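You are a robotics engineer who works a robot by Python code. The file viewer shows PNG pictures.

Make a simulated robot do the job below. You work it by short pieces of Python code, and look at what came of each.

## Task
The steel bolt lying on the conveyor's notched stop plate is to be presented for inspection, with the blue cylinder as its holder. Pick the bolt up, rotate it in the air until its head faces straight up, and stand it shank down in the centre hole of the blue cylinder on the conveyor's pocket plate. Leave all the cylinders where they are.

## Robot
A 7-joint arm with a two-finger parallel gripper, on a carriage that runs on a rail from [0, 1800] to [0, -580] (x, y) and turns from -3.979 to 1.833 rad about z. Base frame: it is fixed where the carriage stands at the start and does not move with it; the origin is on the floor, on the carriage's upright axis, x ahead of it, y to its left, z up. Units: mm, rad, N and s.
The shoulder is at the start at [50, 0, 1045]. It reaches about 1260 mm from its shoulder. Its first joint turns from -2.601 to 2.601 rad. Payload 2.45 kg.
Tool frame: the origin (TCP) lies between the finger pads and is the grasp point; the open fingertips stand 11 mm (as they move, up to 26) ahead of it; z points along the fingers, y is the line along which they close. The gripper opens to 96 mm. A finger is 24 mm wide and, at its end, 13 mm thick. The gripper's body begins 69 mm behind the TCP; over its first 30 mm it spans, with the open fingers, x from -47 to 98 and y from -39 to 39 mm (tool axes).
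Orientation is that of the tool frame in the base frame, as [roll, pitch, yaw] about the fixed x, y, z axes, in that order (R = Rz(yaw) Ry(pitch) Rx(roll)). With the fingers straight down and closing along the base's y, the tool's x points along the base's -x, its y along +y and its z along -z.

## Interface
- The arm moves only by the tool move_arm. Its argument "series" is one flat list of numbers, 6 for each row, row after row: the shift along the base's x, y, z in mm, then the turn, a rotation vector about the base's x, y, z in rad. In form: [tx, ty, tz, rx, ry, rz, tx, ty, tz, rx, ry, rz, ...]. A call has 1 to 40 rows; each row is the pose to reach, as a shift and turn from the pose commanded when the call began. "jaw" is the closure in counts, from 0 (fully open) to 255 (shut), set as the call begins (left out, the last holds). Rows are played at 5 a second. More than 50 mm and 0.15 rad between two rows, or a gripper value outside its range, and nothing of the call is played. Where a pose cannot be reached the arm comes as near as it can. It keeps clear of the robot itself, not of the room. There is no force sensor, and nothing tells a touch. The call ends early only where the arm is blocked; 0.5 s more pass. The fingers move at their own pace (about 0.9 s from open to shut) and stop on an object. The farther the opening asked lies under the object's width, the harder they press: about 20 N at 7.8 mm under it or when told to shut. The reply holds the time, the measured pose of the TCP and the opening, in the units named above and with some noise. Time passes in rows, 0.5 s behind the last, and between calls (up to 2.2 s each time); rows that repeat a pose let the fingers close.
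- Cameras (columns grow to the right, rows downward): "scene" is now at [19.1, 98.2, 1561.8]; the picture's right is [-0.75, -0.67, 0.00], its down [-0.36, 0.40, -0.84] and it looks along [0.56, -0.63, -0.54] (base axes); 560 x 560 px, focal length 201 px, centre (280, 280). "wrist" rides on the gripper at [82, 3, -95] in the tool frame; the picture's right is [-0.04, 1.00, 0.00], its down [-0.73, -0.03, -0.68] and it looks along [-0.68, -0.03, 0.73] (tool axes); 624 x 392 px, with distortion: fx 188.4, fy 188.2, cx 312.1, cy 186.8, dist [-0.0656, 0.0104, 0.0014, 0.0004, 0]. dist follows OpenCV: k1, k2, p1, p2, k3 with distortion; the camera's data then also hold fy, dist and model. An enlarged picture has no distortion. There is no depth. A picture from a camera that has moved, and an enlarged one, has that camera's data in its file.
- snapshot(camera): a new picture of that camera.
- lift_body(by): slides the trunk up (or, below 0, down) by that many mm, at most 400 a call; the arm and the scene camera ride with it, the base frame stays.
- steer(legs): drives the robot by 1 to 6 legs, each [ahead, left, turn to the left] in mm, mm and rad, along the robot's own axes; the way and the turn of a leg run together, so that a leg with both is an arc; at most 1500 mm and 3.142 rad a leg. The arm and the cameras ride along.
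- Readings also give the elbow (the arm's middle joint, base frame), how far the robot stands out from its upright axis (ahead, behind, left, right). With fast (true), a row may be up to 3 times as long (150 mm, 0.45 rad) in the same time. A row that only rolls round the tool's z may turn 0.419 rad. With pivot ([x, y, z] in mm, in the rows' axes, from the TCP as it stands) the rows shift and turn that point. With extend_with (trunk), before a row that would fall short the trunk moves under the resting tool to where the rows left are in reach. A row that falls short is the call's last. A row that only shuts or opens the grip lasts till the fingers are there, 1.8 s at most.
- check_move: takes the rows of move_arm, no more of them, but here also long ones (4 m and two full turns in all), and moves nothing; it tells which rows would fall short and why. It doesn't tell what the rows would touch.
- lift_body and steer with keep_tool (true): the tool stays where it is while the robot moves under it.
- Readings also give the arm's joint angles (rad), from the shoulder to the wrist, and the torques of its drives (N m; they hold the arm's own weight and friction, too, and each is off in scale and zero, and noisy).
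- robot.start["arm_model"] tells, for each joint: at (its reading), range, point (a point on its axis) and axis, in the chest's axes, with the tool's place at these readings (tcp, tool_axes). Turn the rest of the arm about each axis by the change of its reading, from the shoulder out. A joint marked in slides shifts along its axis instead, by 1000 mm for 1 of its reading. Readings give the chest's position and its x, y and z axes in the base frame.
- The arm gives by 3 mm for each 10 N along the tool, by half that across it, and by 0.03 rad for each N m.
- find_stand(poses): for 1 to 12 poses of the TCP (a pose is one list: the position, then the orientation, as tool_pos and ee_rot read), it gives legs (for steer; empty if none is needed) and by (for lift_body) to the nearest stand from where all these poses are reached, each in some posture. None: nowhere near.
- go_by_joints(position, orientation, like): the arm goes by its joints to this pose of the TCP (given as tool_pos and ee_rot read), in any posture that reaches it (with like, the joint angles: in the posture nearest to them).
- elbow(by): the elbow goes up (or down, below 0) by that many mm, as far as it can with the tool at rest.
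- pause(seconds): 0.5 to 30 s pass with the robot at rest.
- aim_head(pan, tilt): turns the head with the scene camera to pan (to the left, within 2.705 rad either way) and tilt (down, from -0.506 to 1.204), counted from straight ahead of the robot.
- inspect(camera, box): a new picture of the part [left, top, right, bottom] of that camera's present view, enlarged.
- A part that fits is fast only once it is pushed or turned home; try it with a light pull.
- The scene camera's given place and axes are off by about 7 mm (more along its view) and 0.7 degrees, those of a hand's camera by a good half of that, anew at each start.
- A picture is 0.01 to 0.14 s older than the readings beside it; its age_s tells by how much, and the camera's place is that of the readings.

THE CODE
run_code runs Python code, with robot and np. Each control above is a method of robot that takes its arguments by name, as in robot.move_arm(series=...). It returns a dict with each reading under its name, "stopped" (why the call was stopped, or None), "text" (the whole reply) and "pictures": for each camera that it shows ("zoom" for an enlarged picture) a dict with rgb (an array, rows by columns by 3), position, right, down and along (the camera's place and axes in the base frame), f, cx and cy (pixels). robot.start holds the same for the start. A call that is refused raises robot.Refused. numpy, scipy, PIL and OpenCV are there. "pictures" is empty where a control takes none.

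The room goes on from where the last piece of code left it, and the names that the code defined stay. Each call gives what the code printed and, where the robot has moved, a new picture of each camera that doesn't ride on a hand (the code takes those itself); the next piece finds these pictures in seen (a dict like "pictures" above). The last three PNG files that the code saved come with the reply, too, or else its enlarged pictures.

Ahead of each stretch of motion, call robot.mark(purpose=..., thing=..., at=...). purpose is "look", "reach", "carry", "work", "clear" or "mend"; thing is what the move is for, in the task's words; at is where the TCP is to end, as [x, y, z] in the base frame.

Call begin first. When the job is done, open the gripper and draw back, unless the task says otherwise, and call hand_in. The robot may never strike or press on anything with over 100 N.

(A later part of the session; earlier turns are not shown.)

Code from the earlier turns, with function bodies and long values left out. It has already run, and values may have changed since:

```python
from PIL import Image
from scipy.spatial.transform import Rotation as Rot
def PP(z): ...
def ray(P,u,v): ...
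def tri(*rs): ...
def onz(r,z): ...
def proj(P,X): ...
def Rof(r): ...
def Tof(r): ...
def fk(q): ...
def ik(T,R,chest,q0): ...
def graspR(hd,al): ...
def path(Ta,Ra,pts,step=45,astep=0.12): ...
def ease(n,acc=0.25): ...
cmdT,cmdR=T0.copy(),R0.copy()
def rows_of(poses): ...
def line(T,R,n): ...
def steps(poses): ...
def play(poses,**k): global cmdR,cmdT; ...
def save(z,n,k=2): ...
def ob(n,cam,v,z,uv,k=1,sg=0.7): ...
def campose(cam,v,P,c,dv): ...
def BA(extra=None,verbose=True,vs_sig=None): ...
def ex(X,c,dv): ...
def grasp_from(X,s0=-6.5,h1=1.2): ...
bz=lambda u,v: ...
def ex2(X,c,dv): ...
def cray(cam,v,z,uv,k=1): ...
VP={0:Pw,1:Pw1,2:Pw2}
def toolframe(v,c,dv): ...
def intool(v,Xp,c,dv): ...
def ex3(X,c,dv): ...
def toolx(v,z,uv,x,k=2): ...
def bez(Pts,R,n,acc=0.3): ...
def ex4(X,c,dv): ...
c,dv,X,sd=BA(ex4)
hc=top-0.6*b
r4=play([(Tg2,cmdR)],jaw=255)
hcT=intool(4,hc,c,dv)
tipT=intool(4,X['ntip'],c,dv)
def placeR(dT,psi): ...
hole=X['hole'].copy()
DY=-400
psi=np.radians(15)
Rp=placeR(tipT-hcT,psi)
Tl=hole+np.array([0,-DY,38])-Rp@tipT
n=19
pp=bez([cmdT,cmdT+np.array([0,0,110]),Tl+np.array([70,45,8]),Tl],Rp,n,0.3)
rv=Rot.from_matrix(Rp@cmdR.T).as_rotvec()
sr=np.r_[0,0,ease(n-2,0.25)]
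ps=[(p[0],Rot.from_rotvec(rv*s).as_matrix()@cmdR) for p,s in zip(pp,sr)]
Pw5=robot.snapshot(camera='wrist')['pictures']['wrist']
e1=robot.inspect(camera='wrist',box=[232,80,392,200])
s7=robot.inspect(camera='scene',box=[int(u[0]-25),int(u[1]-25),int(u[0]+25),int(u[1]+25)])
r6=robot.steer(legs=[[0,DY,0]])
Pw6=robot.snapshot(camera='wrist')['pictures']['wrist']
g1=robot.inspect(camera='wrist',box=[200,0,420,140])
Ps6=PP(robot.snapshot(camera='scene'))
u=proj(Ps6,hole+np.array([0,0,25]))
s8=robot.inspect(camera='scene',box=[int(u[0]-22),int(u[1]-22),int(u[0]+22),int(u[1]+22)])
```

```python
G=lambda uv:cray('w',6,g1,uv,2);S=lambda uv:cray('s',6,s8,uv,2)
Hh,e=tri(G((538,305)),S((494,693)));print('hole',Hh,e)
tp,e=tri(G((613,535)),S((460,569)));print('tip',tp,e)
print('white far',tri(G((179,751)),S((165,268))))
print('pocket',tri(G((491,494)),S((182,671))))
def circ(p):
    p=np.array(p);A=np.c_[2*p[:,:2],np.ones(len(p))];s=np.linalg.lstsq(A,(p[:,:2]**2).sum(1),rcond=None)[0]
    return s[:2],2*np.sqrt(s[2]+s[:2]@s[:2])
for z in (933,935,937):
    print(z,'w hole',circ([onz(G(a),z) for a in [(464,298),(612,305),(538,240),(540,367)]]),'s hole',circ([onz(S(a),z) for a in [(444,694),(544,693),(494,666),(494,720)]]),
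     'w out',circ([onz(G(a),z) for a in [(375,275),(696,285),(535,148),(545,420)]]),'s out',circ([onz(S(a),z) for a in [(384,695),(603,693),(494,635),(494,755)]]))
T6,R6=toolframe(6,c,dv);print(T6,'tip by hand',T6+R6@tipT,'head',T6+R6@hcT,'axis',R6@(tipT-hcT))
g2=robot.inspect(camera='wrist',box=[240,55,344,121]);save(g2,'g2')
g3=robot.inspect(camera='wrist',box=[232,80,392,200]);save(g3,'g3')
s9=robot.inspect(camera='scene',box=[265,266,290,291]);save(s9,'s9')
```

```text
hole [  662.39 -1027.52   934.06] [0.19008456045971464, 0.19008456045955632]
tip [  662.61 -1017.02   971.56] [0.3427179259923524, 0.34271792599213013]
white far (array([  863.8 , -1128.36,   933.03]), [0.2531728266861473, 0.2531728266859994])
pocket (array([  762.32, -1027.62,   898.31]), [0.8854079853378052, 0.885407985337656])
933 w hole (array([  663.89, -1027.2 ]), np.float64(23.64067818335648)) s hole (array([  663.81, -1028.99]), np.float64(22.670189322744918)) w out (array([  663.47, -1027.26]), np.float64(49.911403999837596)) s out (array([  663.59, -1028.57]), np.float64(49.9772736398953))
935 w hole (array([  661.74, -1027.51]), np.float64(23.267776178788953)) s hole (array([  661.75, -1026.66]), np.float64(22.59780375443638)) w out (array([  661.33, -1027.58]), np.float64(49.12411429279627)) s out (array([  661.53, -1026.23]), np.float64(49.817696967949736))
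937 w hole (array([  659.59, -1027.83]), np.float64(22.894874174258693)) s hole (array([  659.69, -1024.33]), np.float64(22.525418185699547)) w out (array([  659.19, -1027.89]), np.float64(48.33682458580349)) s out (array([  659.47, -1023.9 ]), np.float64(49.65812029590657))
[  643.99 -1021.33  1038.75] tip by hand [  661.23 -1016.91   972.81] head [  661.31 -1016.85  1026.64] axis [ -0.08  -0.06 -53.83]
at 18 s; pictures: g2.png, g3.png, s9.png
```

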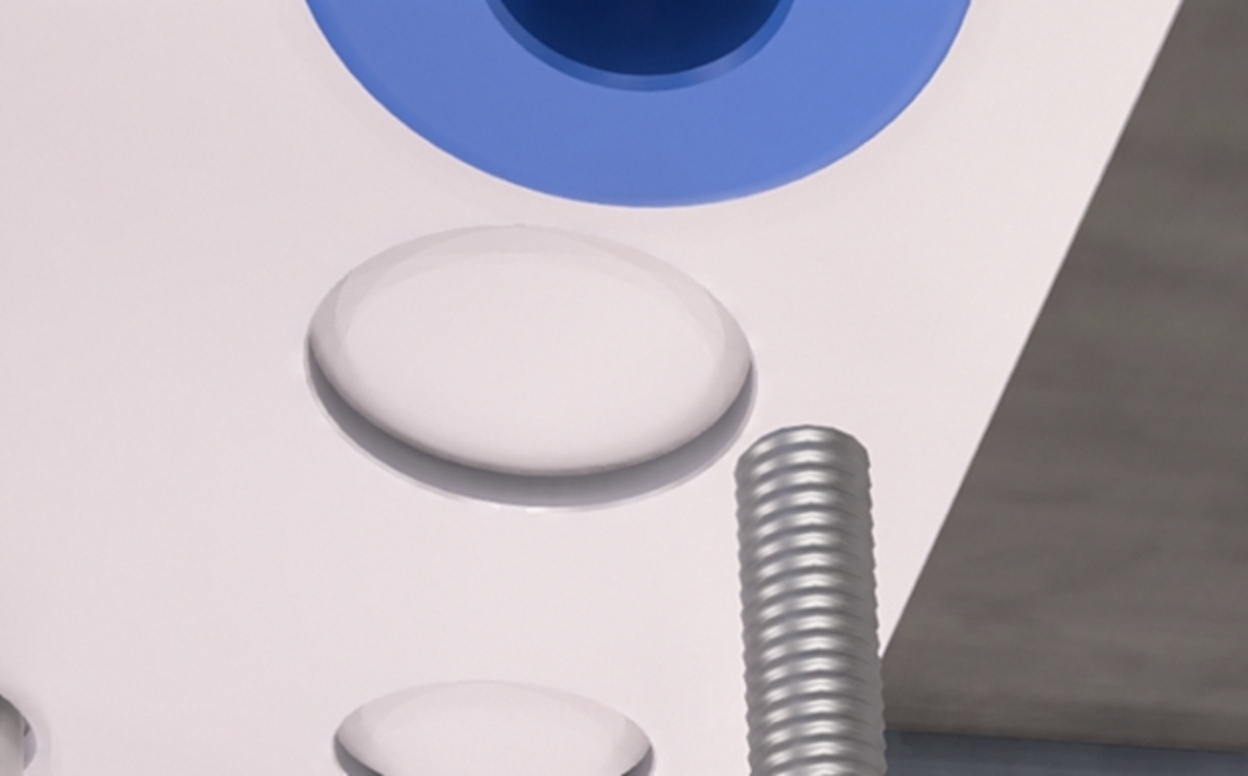

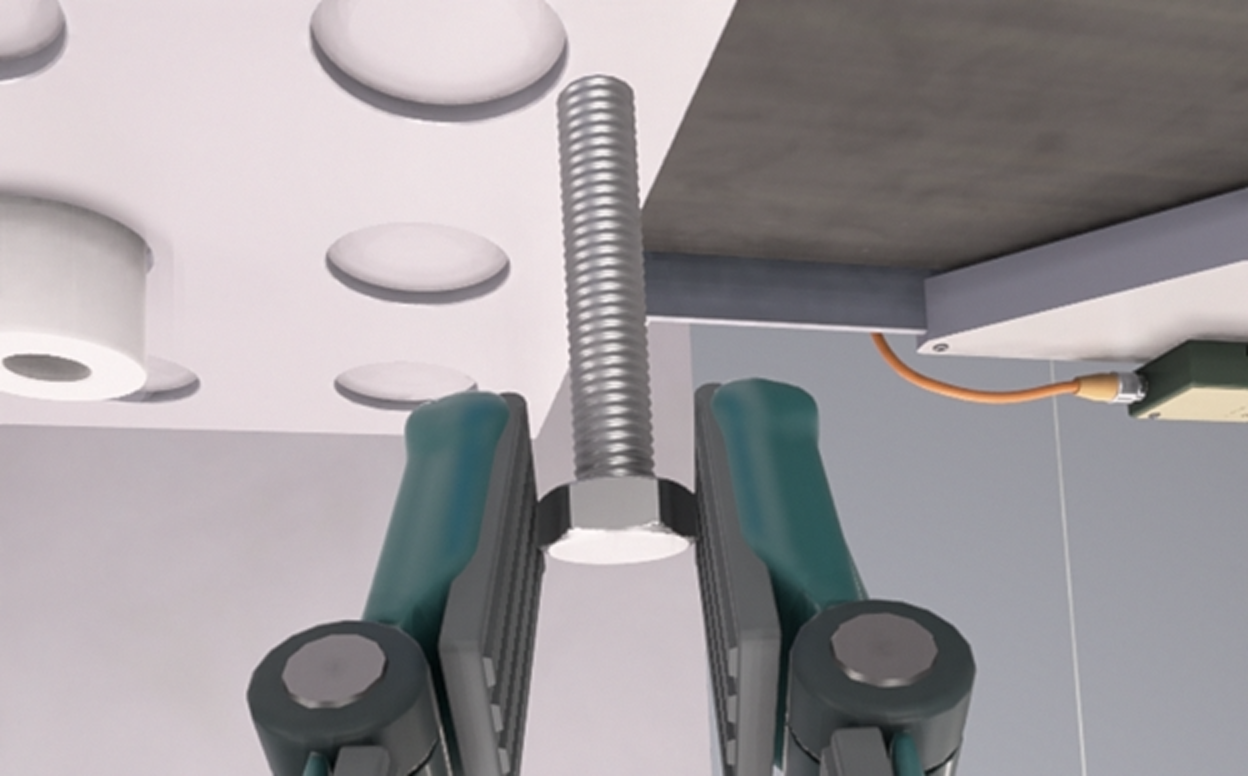

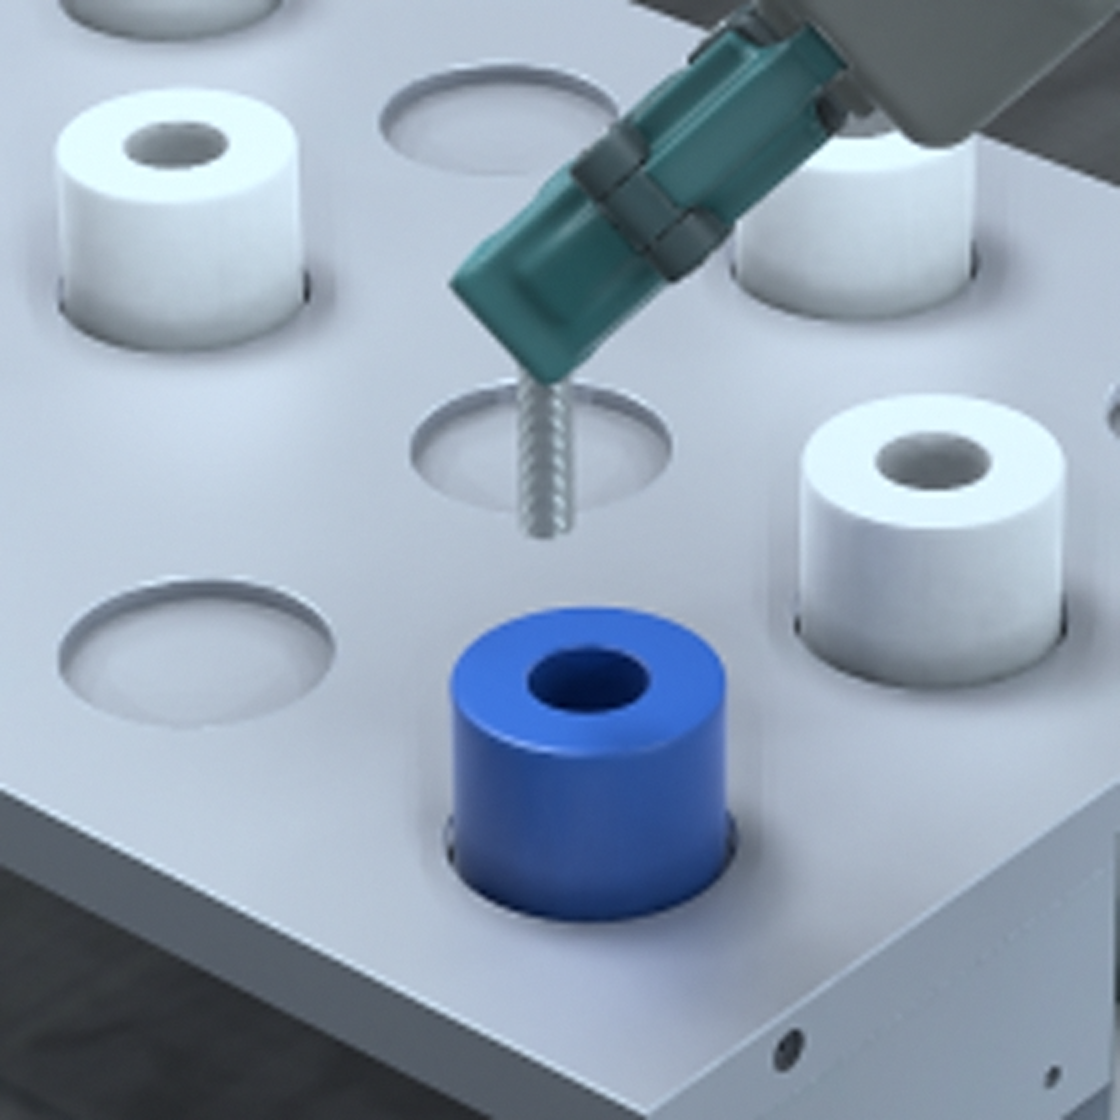

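```python
from scipy.ndimage import gaussian_filter
def mids(z,rows,cfun,hw,win):
    im=PP(z)['rgb'].astype(float).mean(2);g=np.abs(np.gradient(gaussian_filter(im,(2.0,0.7)),axis=1));o=[]
    for v in rows:
        e=[]
        for sgn in (-1,1):
            u0=int(round(cfun(v)+sgn*hw));seg=g[v,u0-win:u0+win+1];k=np.argmax(seg);i=u0-win+k
            a,b_,c_=g[v,i-1:i+2];e.append(i+0.5+0.5*(a-c_)/(a-2*b_+c_))
        o.append((v+0.5,np.mean(e),e[1]-e[0]))
    return np.array(o)
mw=mids(e1,range(55,165),lambda v:298+(v-50)*9.25/185,19.7,3);pw=np.polyfit(mw[:,0],mw[:,1],1);print(pw*100,mw[::15,2])
ms=mids(s7,range(362,405),lambda v:213.5,10.3,3);pS=np.polyfit(ms[:,0],ms[:,1],1);print(pS*100,np.std(ms[:,1]-np.polyval(pS,ms[:,0])))
def plane(cam,v,z,p,a,b_):
    o,d1=cray(cam,v,z,(np.polyval(p,a),a));o,d2=cray(cam,v,z,(np.polyval(p,b_),b_));n=np.cross(d1,d2);return n/np.linalg.norm(n)
n1=plane('w',5,e1,pw,55,235);n2=plane('s',0,s7,pS,360,405)
ax=np.cross(n1,n2);ax/=np.linalg.norm(ax);ax*=-np.sign(ax[2]);print('axis deg',np.degrees(ax[:2]),np.degrees(n1[2]),np.degrees(n2[2]))
T5,R5=toolframe(5,c,dv);print('by hand',np.degrees(R5@(tipT-hcT)/53.8))
# pocket depth and cylinder height
G2=lambda uv:cray('w',6,g2,uv,2);S9=lambda uv:cray('s',6,s9,uv,2)
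for z in (898,899,900):
    print(z,circ([onz(G2(a),z) for a in [(304,352),(757,372),(520,226),(548,511)]]),circ([onz(S9(a),z) for a in [(57,662),(336,648),(198,578),(190,727)]]))
rim=onz(G2((548,508)),899.3);o,d=G2((548,476));print('floor',o+d*np.linalg.norm((rim-o)[:2])/np.linalg.norm(d[:2]))
# tip: lowest rim point seen from the wrist
o,d=G2((805,425));cen=np.array([662.3,-1017.0]);L=np.linalg.norm(cen-o[:2])-4.3;print('tip end',o+d*L/np.linalg.norm(d[:2]))
o,d=S9((545,540));L=np.linalg.norm(cen-o[:2])-4.3;print('tip end s',o+d*L/np.linalg.norm(d[:2]))
print('C2',T6+R6@np.array([12,0,26]),T6+R6@np.array([11.2,0,24.5]))
```

```text
[    5.2  29509.86] [38.68 38.73 38.6  38.76 38.88 38.92 38.93 38.94]
[   -0.28 21364.3 ] 0.3009938374617569
axis deg [ 1.52 -0.16] 0.5033720576265563 1.0321973738950692
by hand [  0.11  -0.05 -57.33]
898 (array([  764.17, -1027.31]), np.float64(53.967553684702935)) (array([  764.11, -1028.97]), np.float64(53.41076531902015))
899 (array([  762.7 , -1027.44]), np.float64(53.63399438121028)) (array([  762.98, -1027.86]), np.float64(53.33000793864548))
900 (array([  761.24, -1027.56]), np.float64(53.30043507772322)) (array([  761.86, -1026.76]), np.float64(53.24925055840975))
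floor [  787.93 -1023.92   894.77]
tip end [  658.03 -1017.63   971.73]
tip end s [  659.88 -1013.4    971.27]
C2 [  651.87 -1019.1   1011.31] [  651.49 -1019.21  1012.96]
at 18 s; pictures: none, as the robot has not moved
```

```python
cmdT,cmdR=T6.copy(),R6.copy()
tp=np.array([662.6,-1017.0,971.5]);tipT2=R6.T@(tp-T6)
Rf=Rot.from_rotvec(np.radians([0.15,1.35,0])).as_matrix()@R6
H=np.array([662.3,-1027.4]);zf=894.5
zs=[968,961,952,942,932,922,913,905.5,900,897.3,896.3]
ls=[.2,.55,.87,1,1,1,1,1,1,1,1]
rv=Rot.from_matrix(Rf@R6.T).as_rotvec();ps=[]
for z,s in zip(zs,ls):
    R=Rot.from_rotvec(rv*s).as_matrix()@R6;p=np.r_[tp[:2]+s*(H-tp[:2]),z];ps.append((p-R@tipT2,R))
print(steps(ps),robot.check_move(series=rows_of(ps))['text'])
robot.mark(purpose='carry',thing='steel bolt',at=[float(a) for a in ps[-1][0]])
r7=play(ps)
Pw7=robot.snapshot(camera='wrist')['pictures']['wrist'];VP[7]=Pw7
h1=robot.inspect(camera='wrist',box=[232,80,392,200]);save(h1,'h1')
s10=robot.inspect(camera='scene',box=[265,270,290,295]);save(s10,'s10')
T7,R7=toolframe(7,c,dv);print(T7,cmdT,'tip',T7+R7@tipT2,np.degrees(Rot.from_matrix(R7@cmdR.T).as_rotvec()))
```

```text
(np.float64(10.045045578144082), 0.008297429999074813) every row is in reach
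t: 20.3
tool_pos: [645.5, -1033.4, 965.9]
ee_rot: [3.125, 0.706, -2.905]
width: 19.5
joint angles: [0.974, 1.674, 0.194, 0.173, 0.668, -1.44, -1.23]
joint torques: [-1.27, 27.68, 2.53, -0.06, 0.48, 0.5, 0.21]
elbow: [455.9, -985.1, 1121.6]
joints allow a turn about the tool's z of: [4.189, -1.745]
trunk travel left (down, up): [-550.0, 160.0]
robot x, y, heading: [1.3, -388.2, -0.005]
stands out: [678.0, 219.0, 2398.0, 736.0]
chest position: [-0.8, -387.2, 1044.7]
chest axes: [[1.0, -0.0035, 0.0], [0.0035, 1.0, 0.0], [0.0, 0.0, 1.0]]
head pan, tilt: [-0.843, 0.565]
[  644.67 -1032.69   965.3 ] [  645.28 -1031.9    963.94] tip [  662.05 -1028.47   897.73] [-0.24 -0.3  -0.01]
at 20 s; pictures: scene, h1.png, s10.png
```

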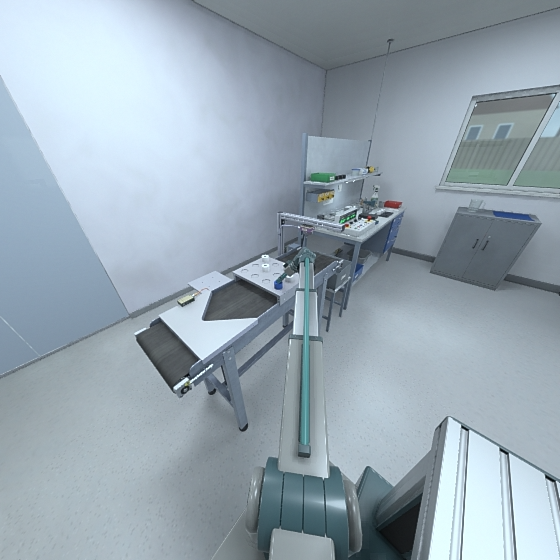

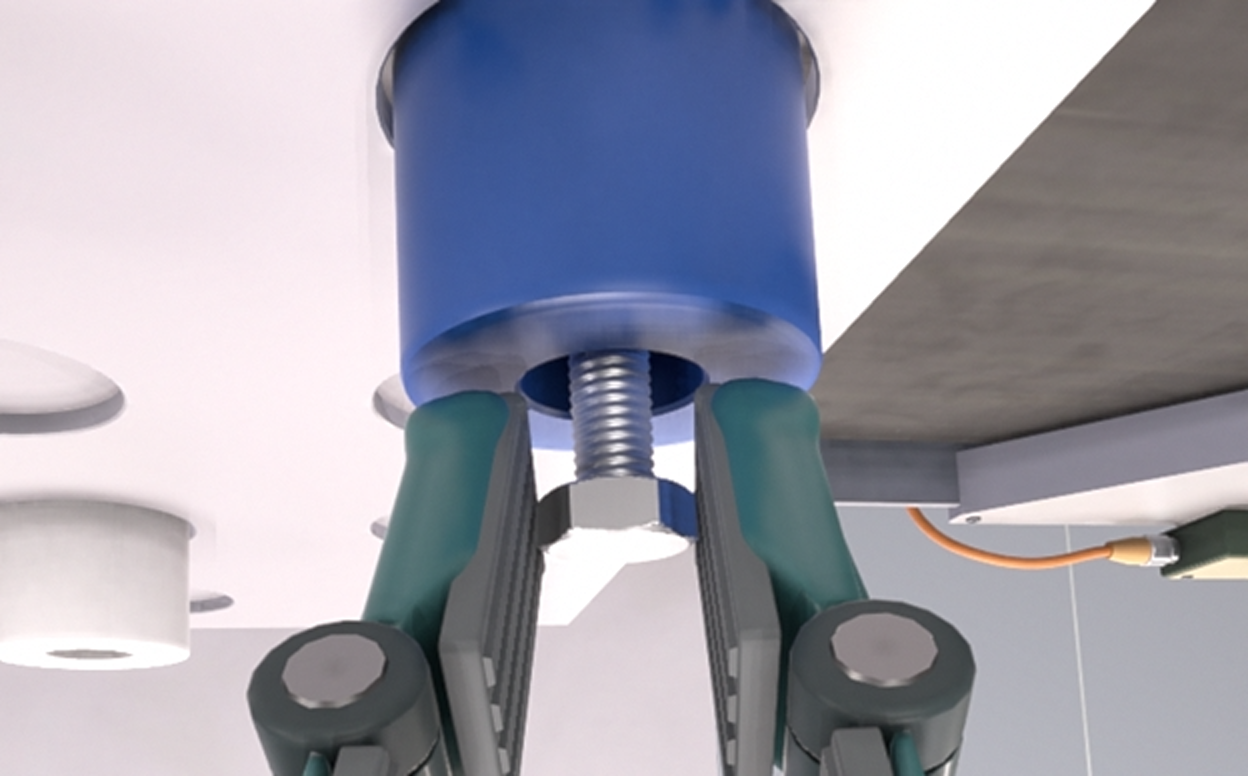

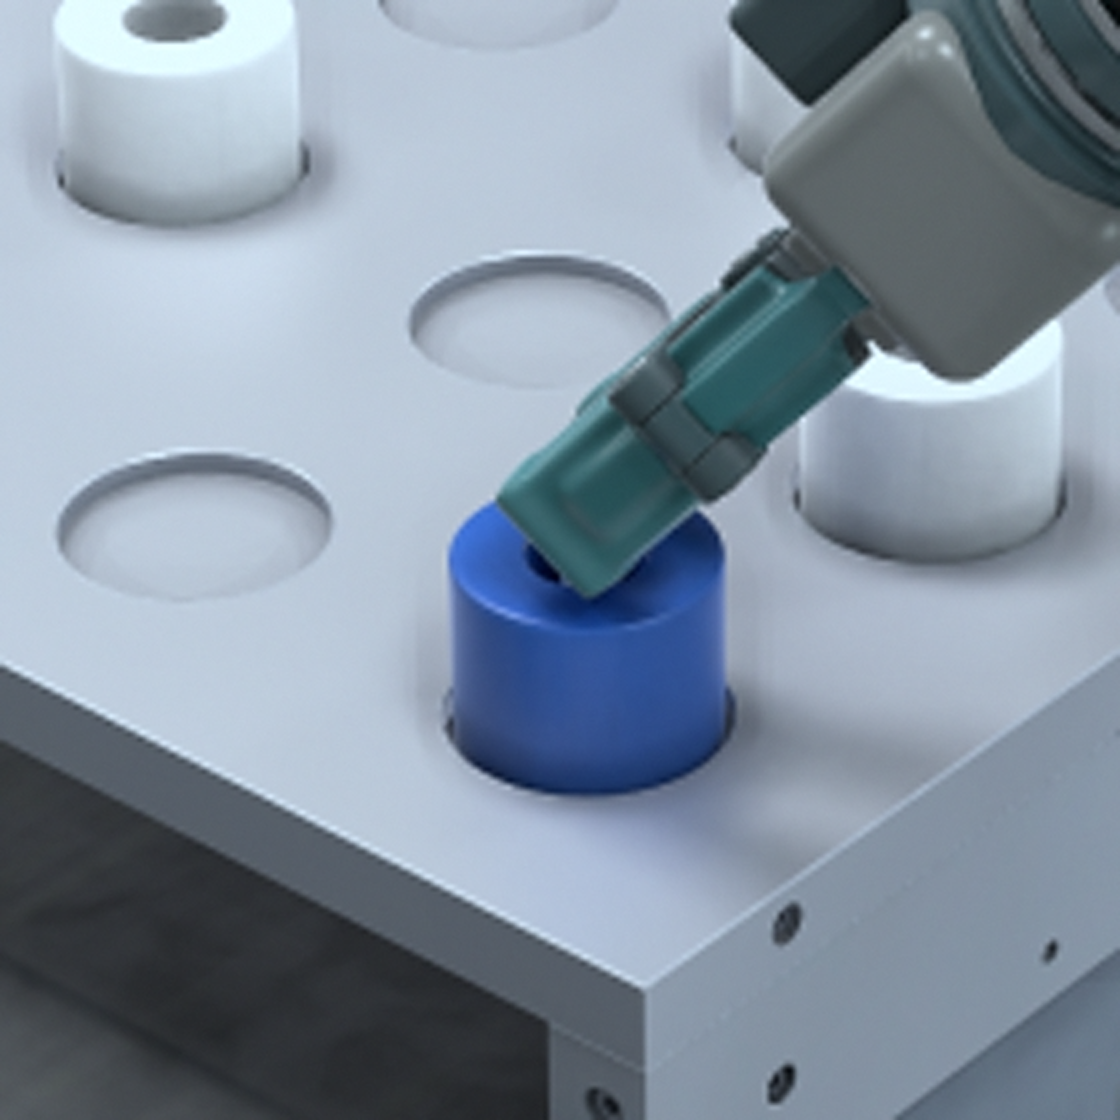

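```python
W=lambda uv:cray('w',7,h1,uv,2)
for z in (933,934,935,936):
    print(z,circ([onz(W(a),z) for a in [(401,385),(823,365),(610,291),(560,449),(670,446)]]),circ([onz(W(a),z) for a in [(516,386),(710,377),(575,351),(650,349),(565,417),(660,414)]]))
print('head top',T7+R7@hcT+np.array([0,0,3.2]),'C2',T7+R7@np.array([12,0,26]),T7+R7@np.array([11.2,0,24.5]))
for a in [(614,477),(615,528)]:
    o,d=W(a);L=np.linalg.norm(H-o[:2])-8.5;print(o+d*L/np.linalg.norm(d[:2]))
for a in [(614,477),(615,528)]:
    o,d=cray('w',6,g3,a,2);L=np.linalg.norm(tp[:2]-[1.3,0]-o[:2])-8.5;print(o+d*L/np.linalg.norm(d[:2]))
print(np.degrees(R7@R5.T@ax))
```

```text
933 (array([  666.7 , -1026.73]), np.float64(51.49580105295287)) (array([  667.48, -1026.58]), np.float64(24.24391427555213))
934 (array([  664.21, -1027.3 ]), np.float64(50.567911024263786)) (array([  664.98, -1027.15]), np.float64(23.807069215340395))
935 (array([  661.73, -1027.86]), np.float64(49.640020995668735)) (array([  662.49, -1027.73]), np.float64(23.37022415521374))
936 (array([  659.24, -1028.43]), np.float64(48.71213096711573)) (array([  659.99, -1028.3 ]), np.float64(22.933379094953686))
head top [  661.76 -1028.23   956.07] C2 [  652.04 -1030.5    937.72] [  651.7  -1030.61   939.38]
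[  654.18 -1030.01   948.89]
[  654.21 -1030.16   954.75]
[  652.99 -1018.81  1022.75]
[  653.02 -1018.94  1028.55]
[  0.28  -0.27 -57.29]
at 20 s; pictures: none, as the robot has not moved
```

```python
Td=cmdT+np.array([0,0,-3.0])
robot.mark(purpose='carry',thing='steel bolt',at=[float(a) for a in Td])
r8=play([(cmdT+np.array([0,0,-1.9]),cmdR),(Td,cmdR)])
VP[8]=robot.snapshot(camera='wrist')['pictures']['wrist']
h2=robot.inspect(camera='wrist',box=[232,80,392,200]);save(h2,'h2')
T8,R8=toolframe(8,c,dv);print('tip',T8+R8@tipT2)
```

```text
t: 21.2
tool_pos: [646.4, -1031.9, 963.4]
ee_rot: [3.125, 0.706, -2.905]
width: 19.5
joint angles: [0.974, 1.672, 0.194, 0.173, 0.668, -1.436, -1.232]
joint torques: [-1.42, 25.3, 2.69, -0.01, 0.44, 0.34, -0.02]
elbow: [454.0, -985.1, 1118.3]
joints allow a turn about the tool's z of: [4.189, -1.745]
trunk travel left (down, up): [-550.0, 160.0]
robot x, y, heading: [4.5, -386.6, -0.009]
stands out: [678.0, 219.0, 2398.0, 736.0]
chest position: [-0.9, -387.1, 1044.7]
chest axes: [[1.0, -0.0035, 0.0001], [0.0035, 1.0, -0.0001], [-0.0001, 0.0001, 1.0]]
head pan, tilt: [-0.843, 0.565]
tip [  662.59 -1027.53   895.94]
at 21 s; pictures: scene, h2.png
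```

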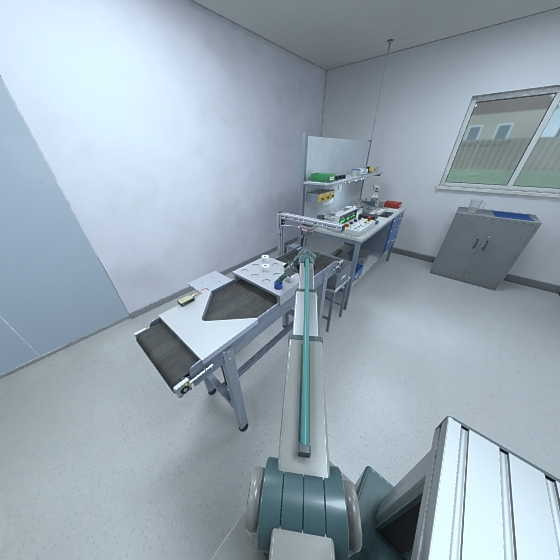

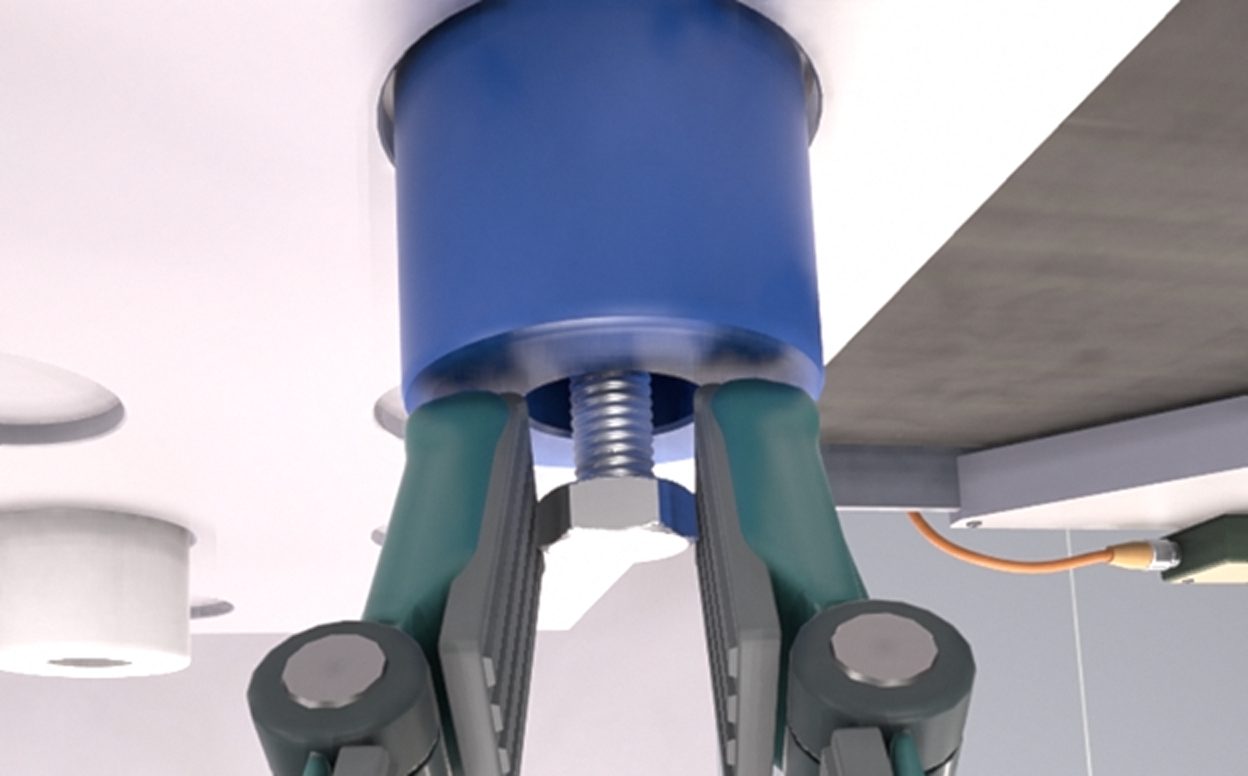

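```python
robot.mark(purpose='clear',thing='steel bolt',at=[float(a) for a in cmdT])
r9=play([(cmdT.copy(),cmdR)],jaw=110)
VP[9]=robot.snapshot(camera='wrist')['pictures']['wrist']
h3=robot.inspect(camera='wrist',box=[232,80,392,200]);save(h3,'h3')
s11=robot.inspect(camera='scene',box=[265,270,290,295]);save(s11,'s11')
```

```text
t: 22.2
tool_pos: [646.7, -1032.7, 961.9]
ee_rot: [3.116, 0.703, -2.912]
width: 54.5
joint angles: [0.974, 1.67, 0.194, 0.173, 0.668, -1.443, -1.227]
joint torques: [-1.98, 27.09, 1.85, 0.02, 0.6, 0.48, -0.02]
elbow: [454.3, -987.9, 1116.1]
joints allow a turn about the tool's z of: [4.189, -1.745]
trunk travel left (down, up): [-550.0, 160.0]
robot x, y, heading: [4.5, -386.6, -0.009]
stands out: [681.0, 218.0, 2398.0, 737.0]
chest position: [-0.8, -387.2, 1044.7]
chest axes: [[1.0, -0.0035, 0.0], [0.0035, 1.0, 0.0], [0.0, 0.0, 1.0]]
head pan, tilt: [-0.843, 0.565]
at 22 s; pictures: scene, h3.png, s11.png
```

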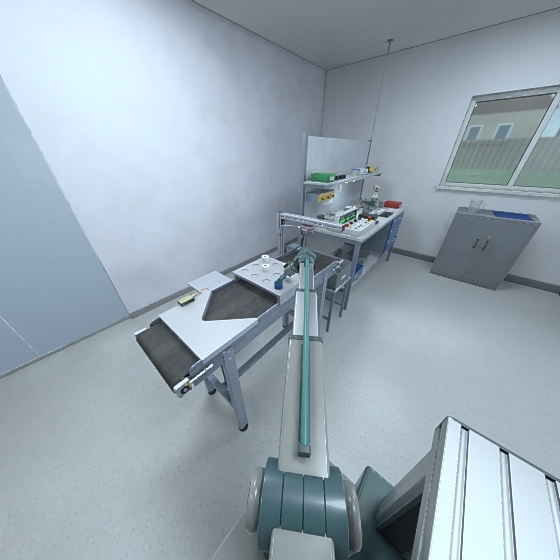

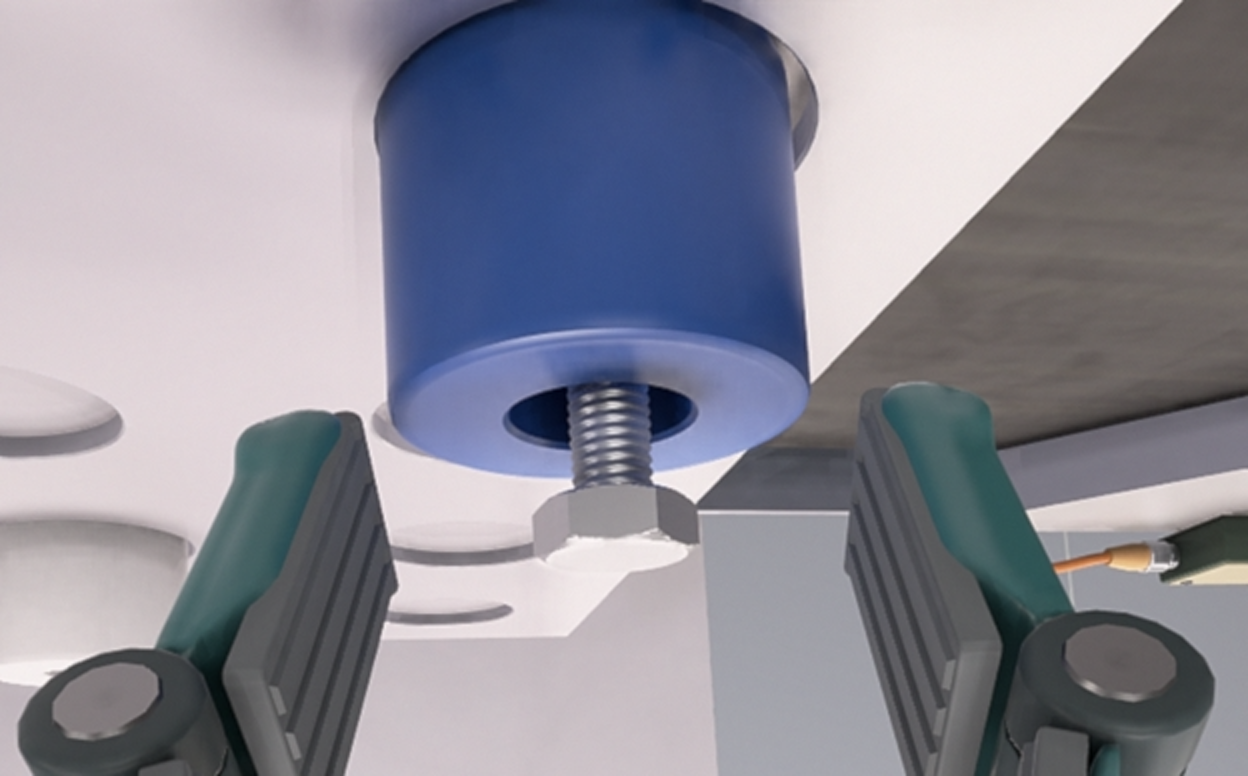

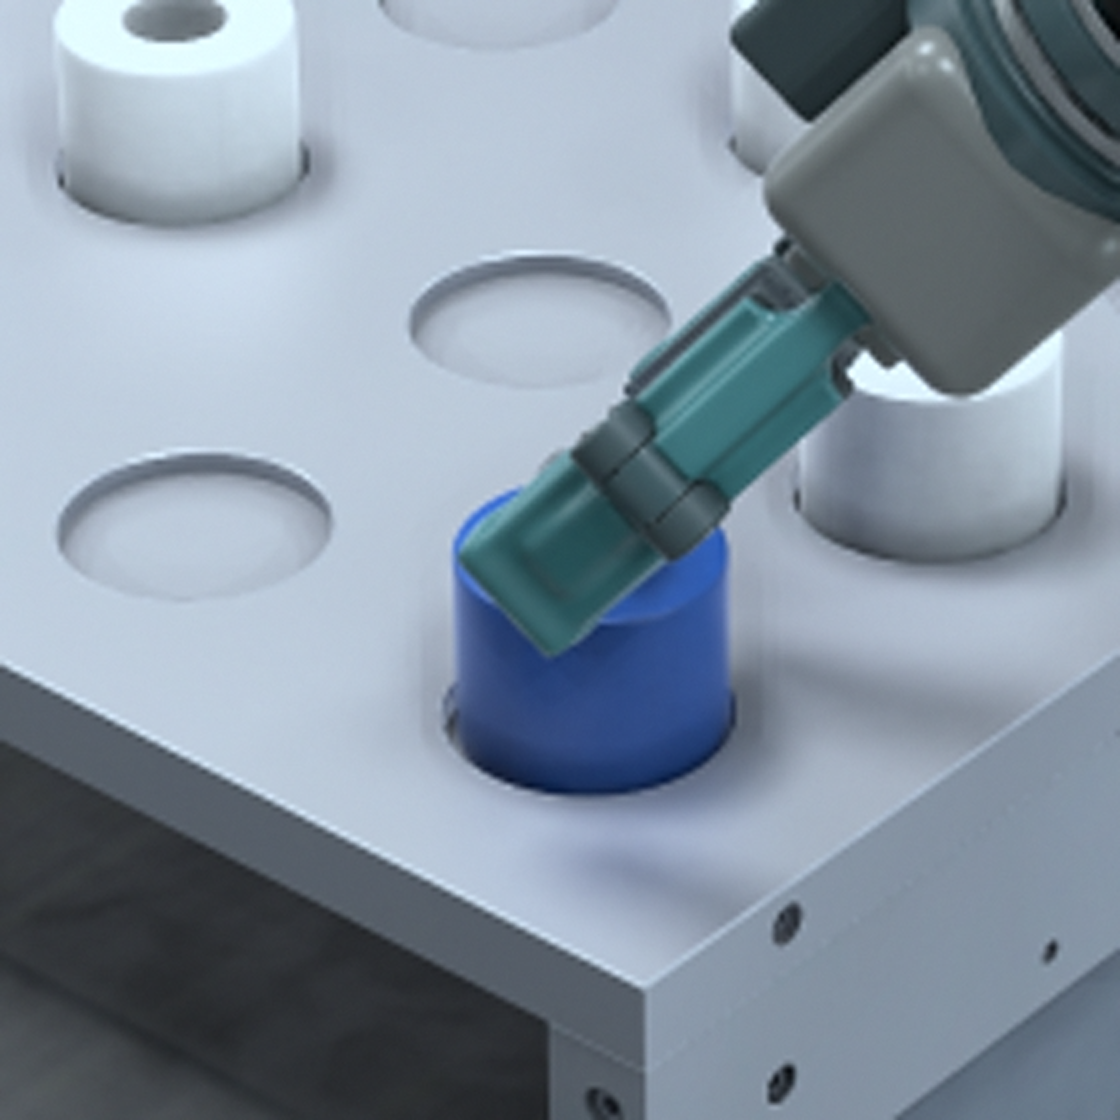

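```python
Te=cmdT+np.array([-110,-30,130])
ps=bez([cmdT,cmdT+np.array([-12,-3,55]),Te],cmdR.copy(),9)
print(steps(ps),robot.check_move(series=rows_of(ps))['text'])
robot.mark(purpose='clear',thing='steel bolt',at=[float(a) for a in Te])
r10=play(ps,jaw=0)
P10=robot.snapshot(camera='wrist')['pictures']['wrist'];u=proj(P10,[662,-1027,930]);print(u)
i1=robot.inspect(camera='wrist',box=[int(u[0]-60),max(0,int(u[1]-38)),int(u[0]+60),max(0,int(u[1]-38))+76]);save(i1,'i1')
s12=robot.inspect(camera='scene',box=[265,270,290,295]);save(s12,'s12')
s13=robot.inspect(camera='scene',box=[170,225,320,335]);save(s13,'s13')
```

```text
(np.float64(24.812361324415587), 2.313982635382547e-16) every row is in reach
t: 24.6
tool_pos: [534.8, -1060.7, 1091.3]
ee_rot: [3.122, 0.707, -2.907]
width: 95.9
joint angles: [1.112, 1.833, 0.19, 0.169, 0.695, -1.649, -1.234]
joint torques: [-1.04, 27.99, 8.63, 4.75, 0.53, 0.3, 0.15]
elbow: [357.6, -1010.8, 1231.3]
joints allow a turn about the tool's z of: [4.189, -1.745]
trunk travel left (down, up): [-550.0, 160.0]
robot x, y, heading: [4.5, -386.5, -0.009]
stands out: [567.0, 219.0, 2398.0, 765.0]
chest position: [-0.9, -387.2, 1044.7]
chest axes: [[1.0, -0.0035, 0.0], [0.0035, 1.0, 0.0], [0.0, 0.0, 1.0]]
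head pan, tilt: [-0.843, 0.565]
[311.47  87.03]
at 25 s; pictures: scene, i1.png, s12.png, s13.png
```

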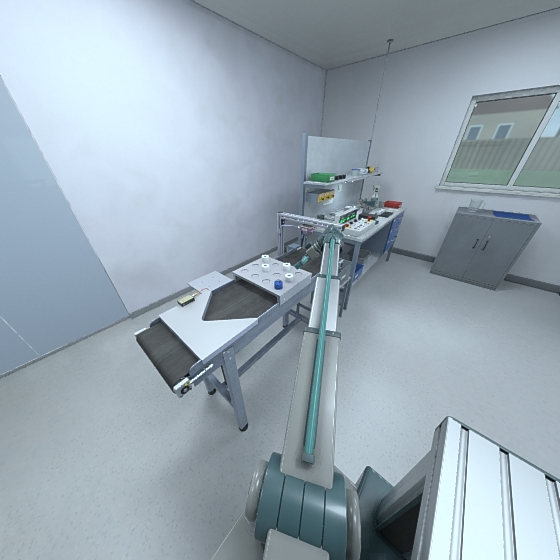

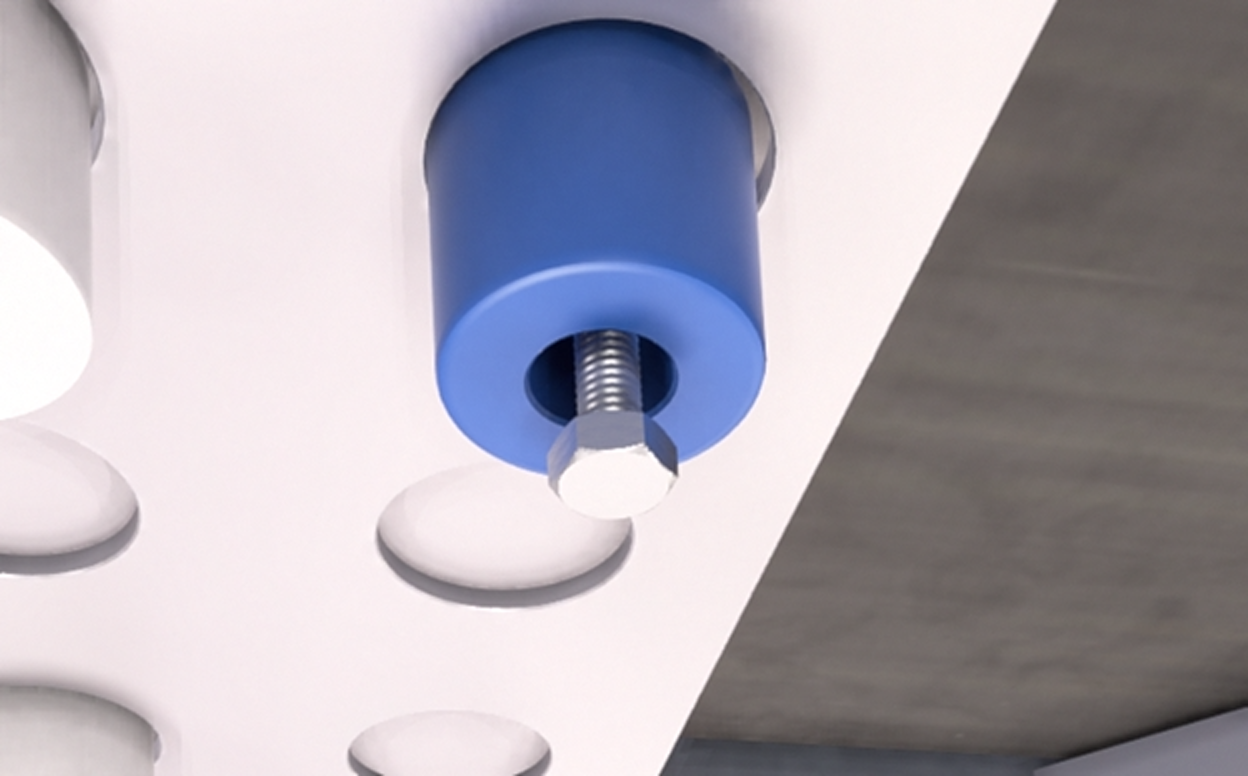

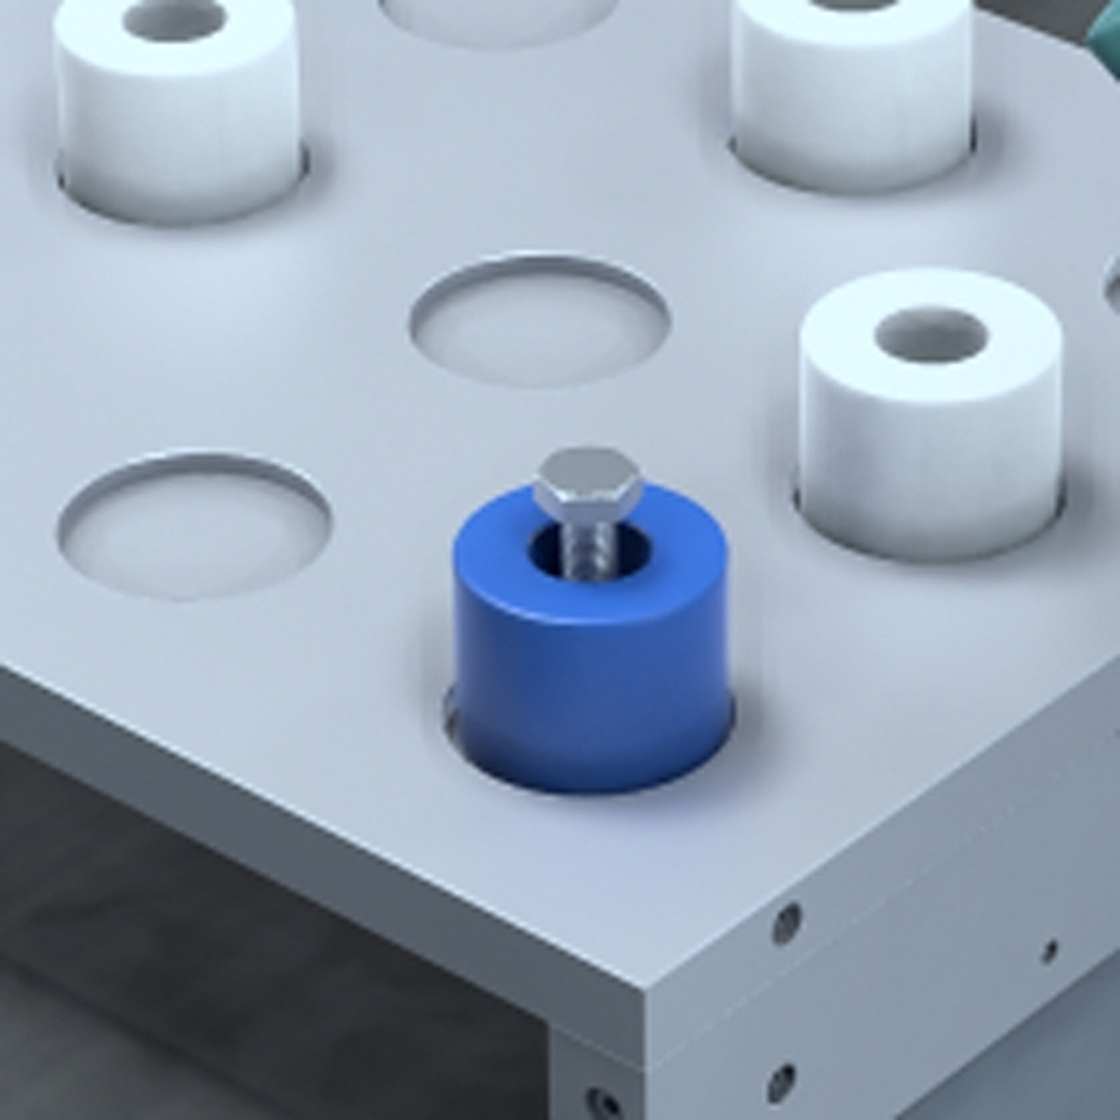

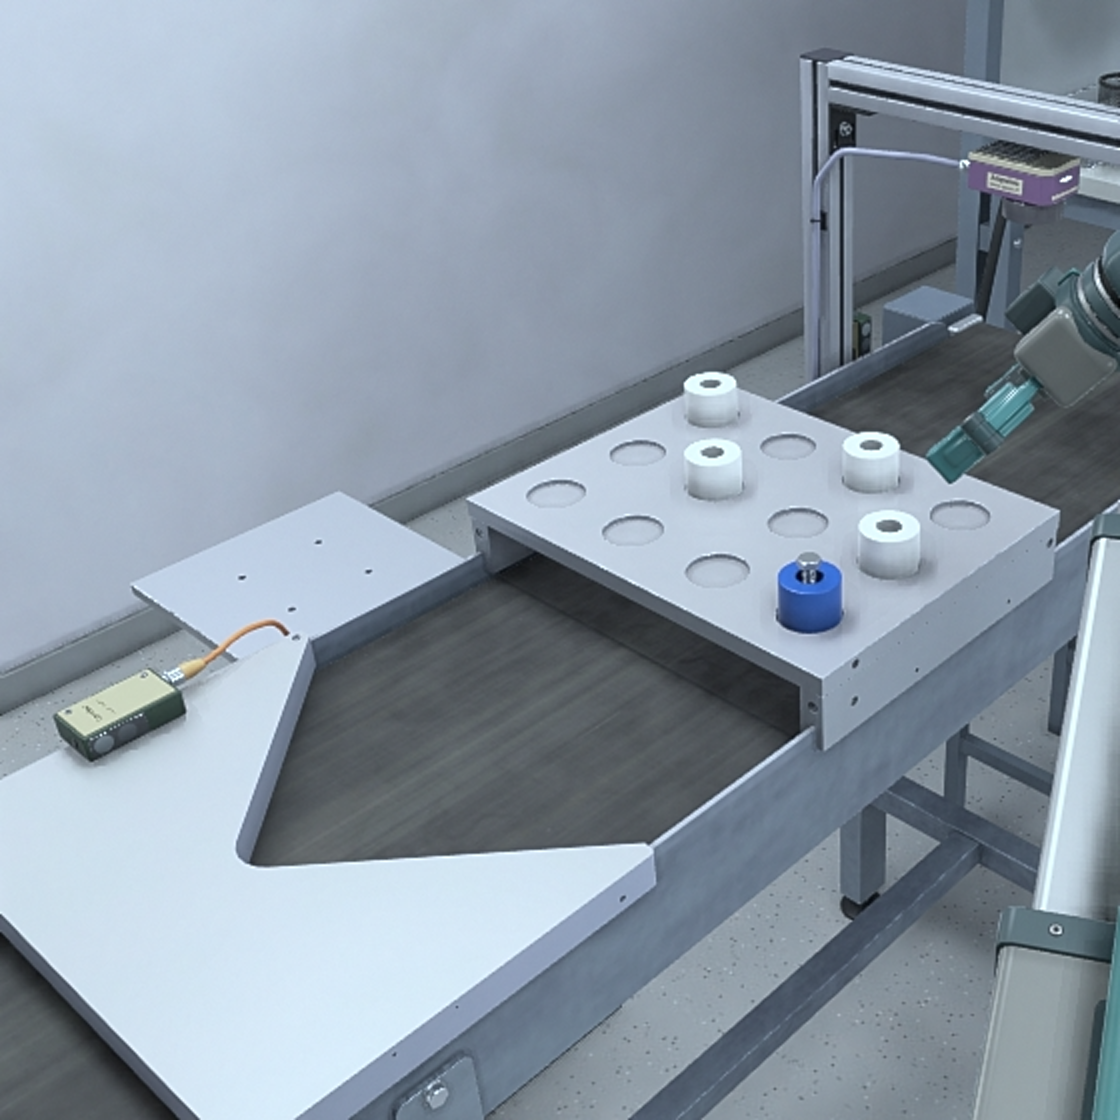

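Request:
hand_in()

```text
Handed in.
```

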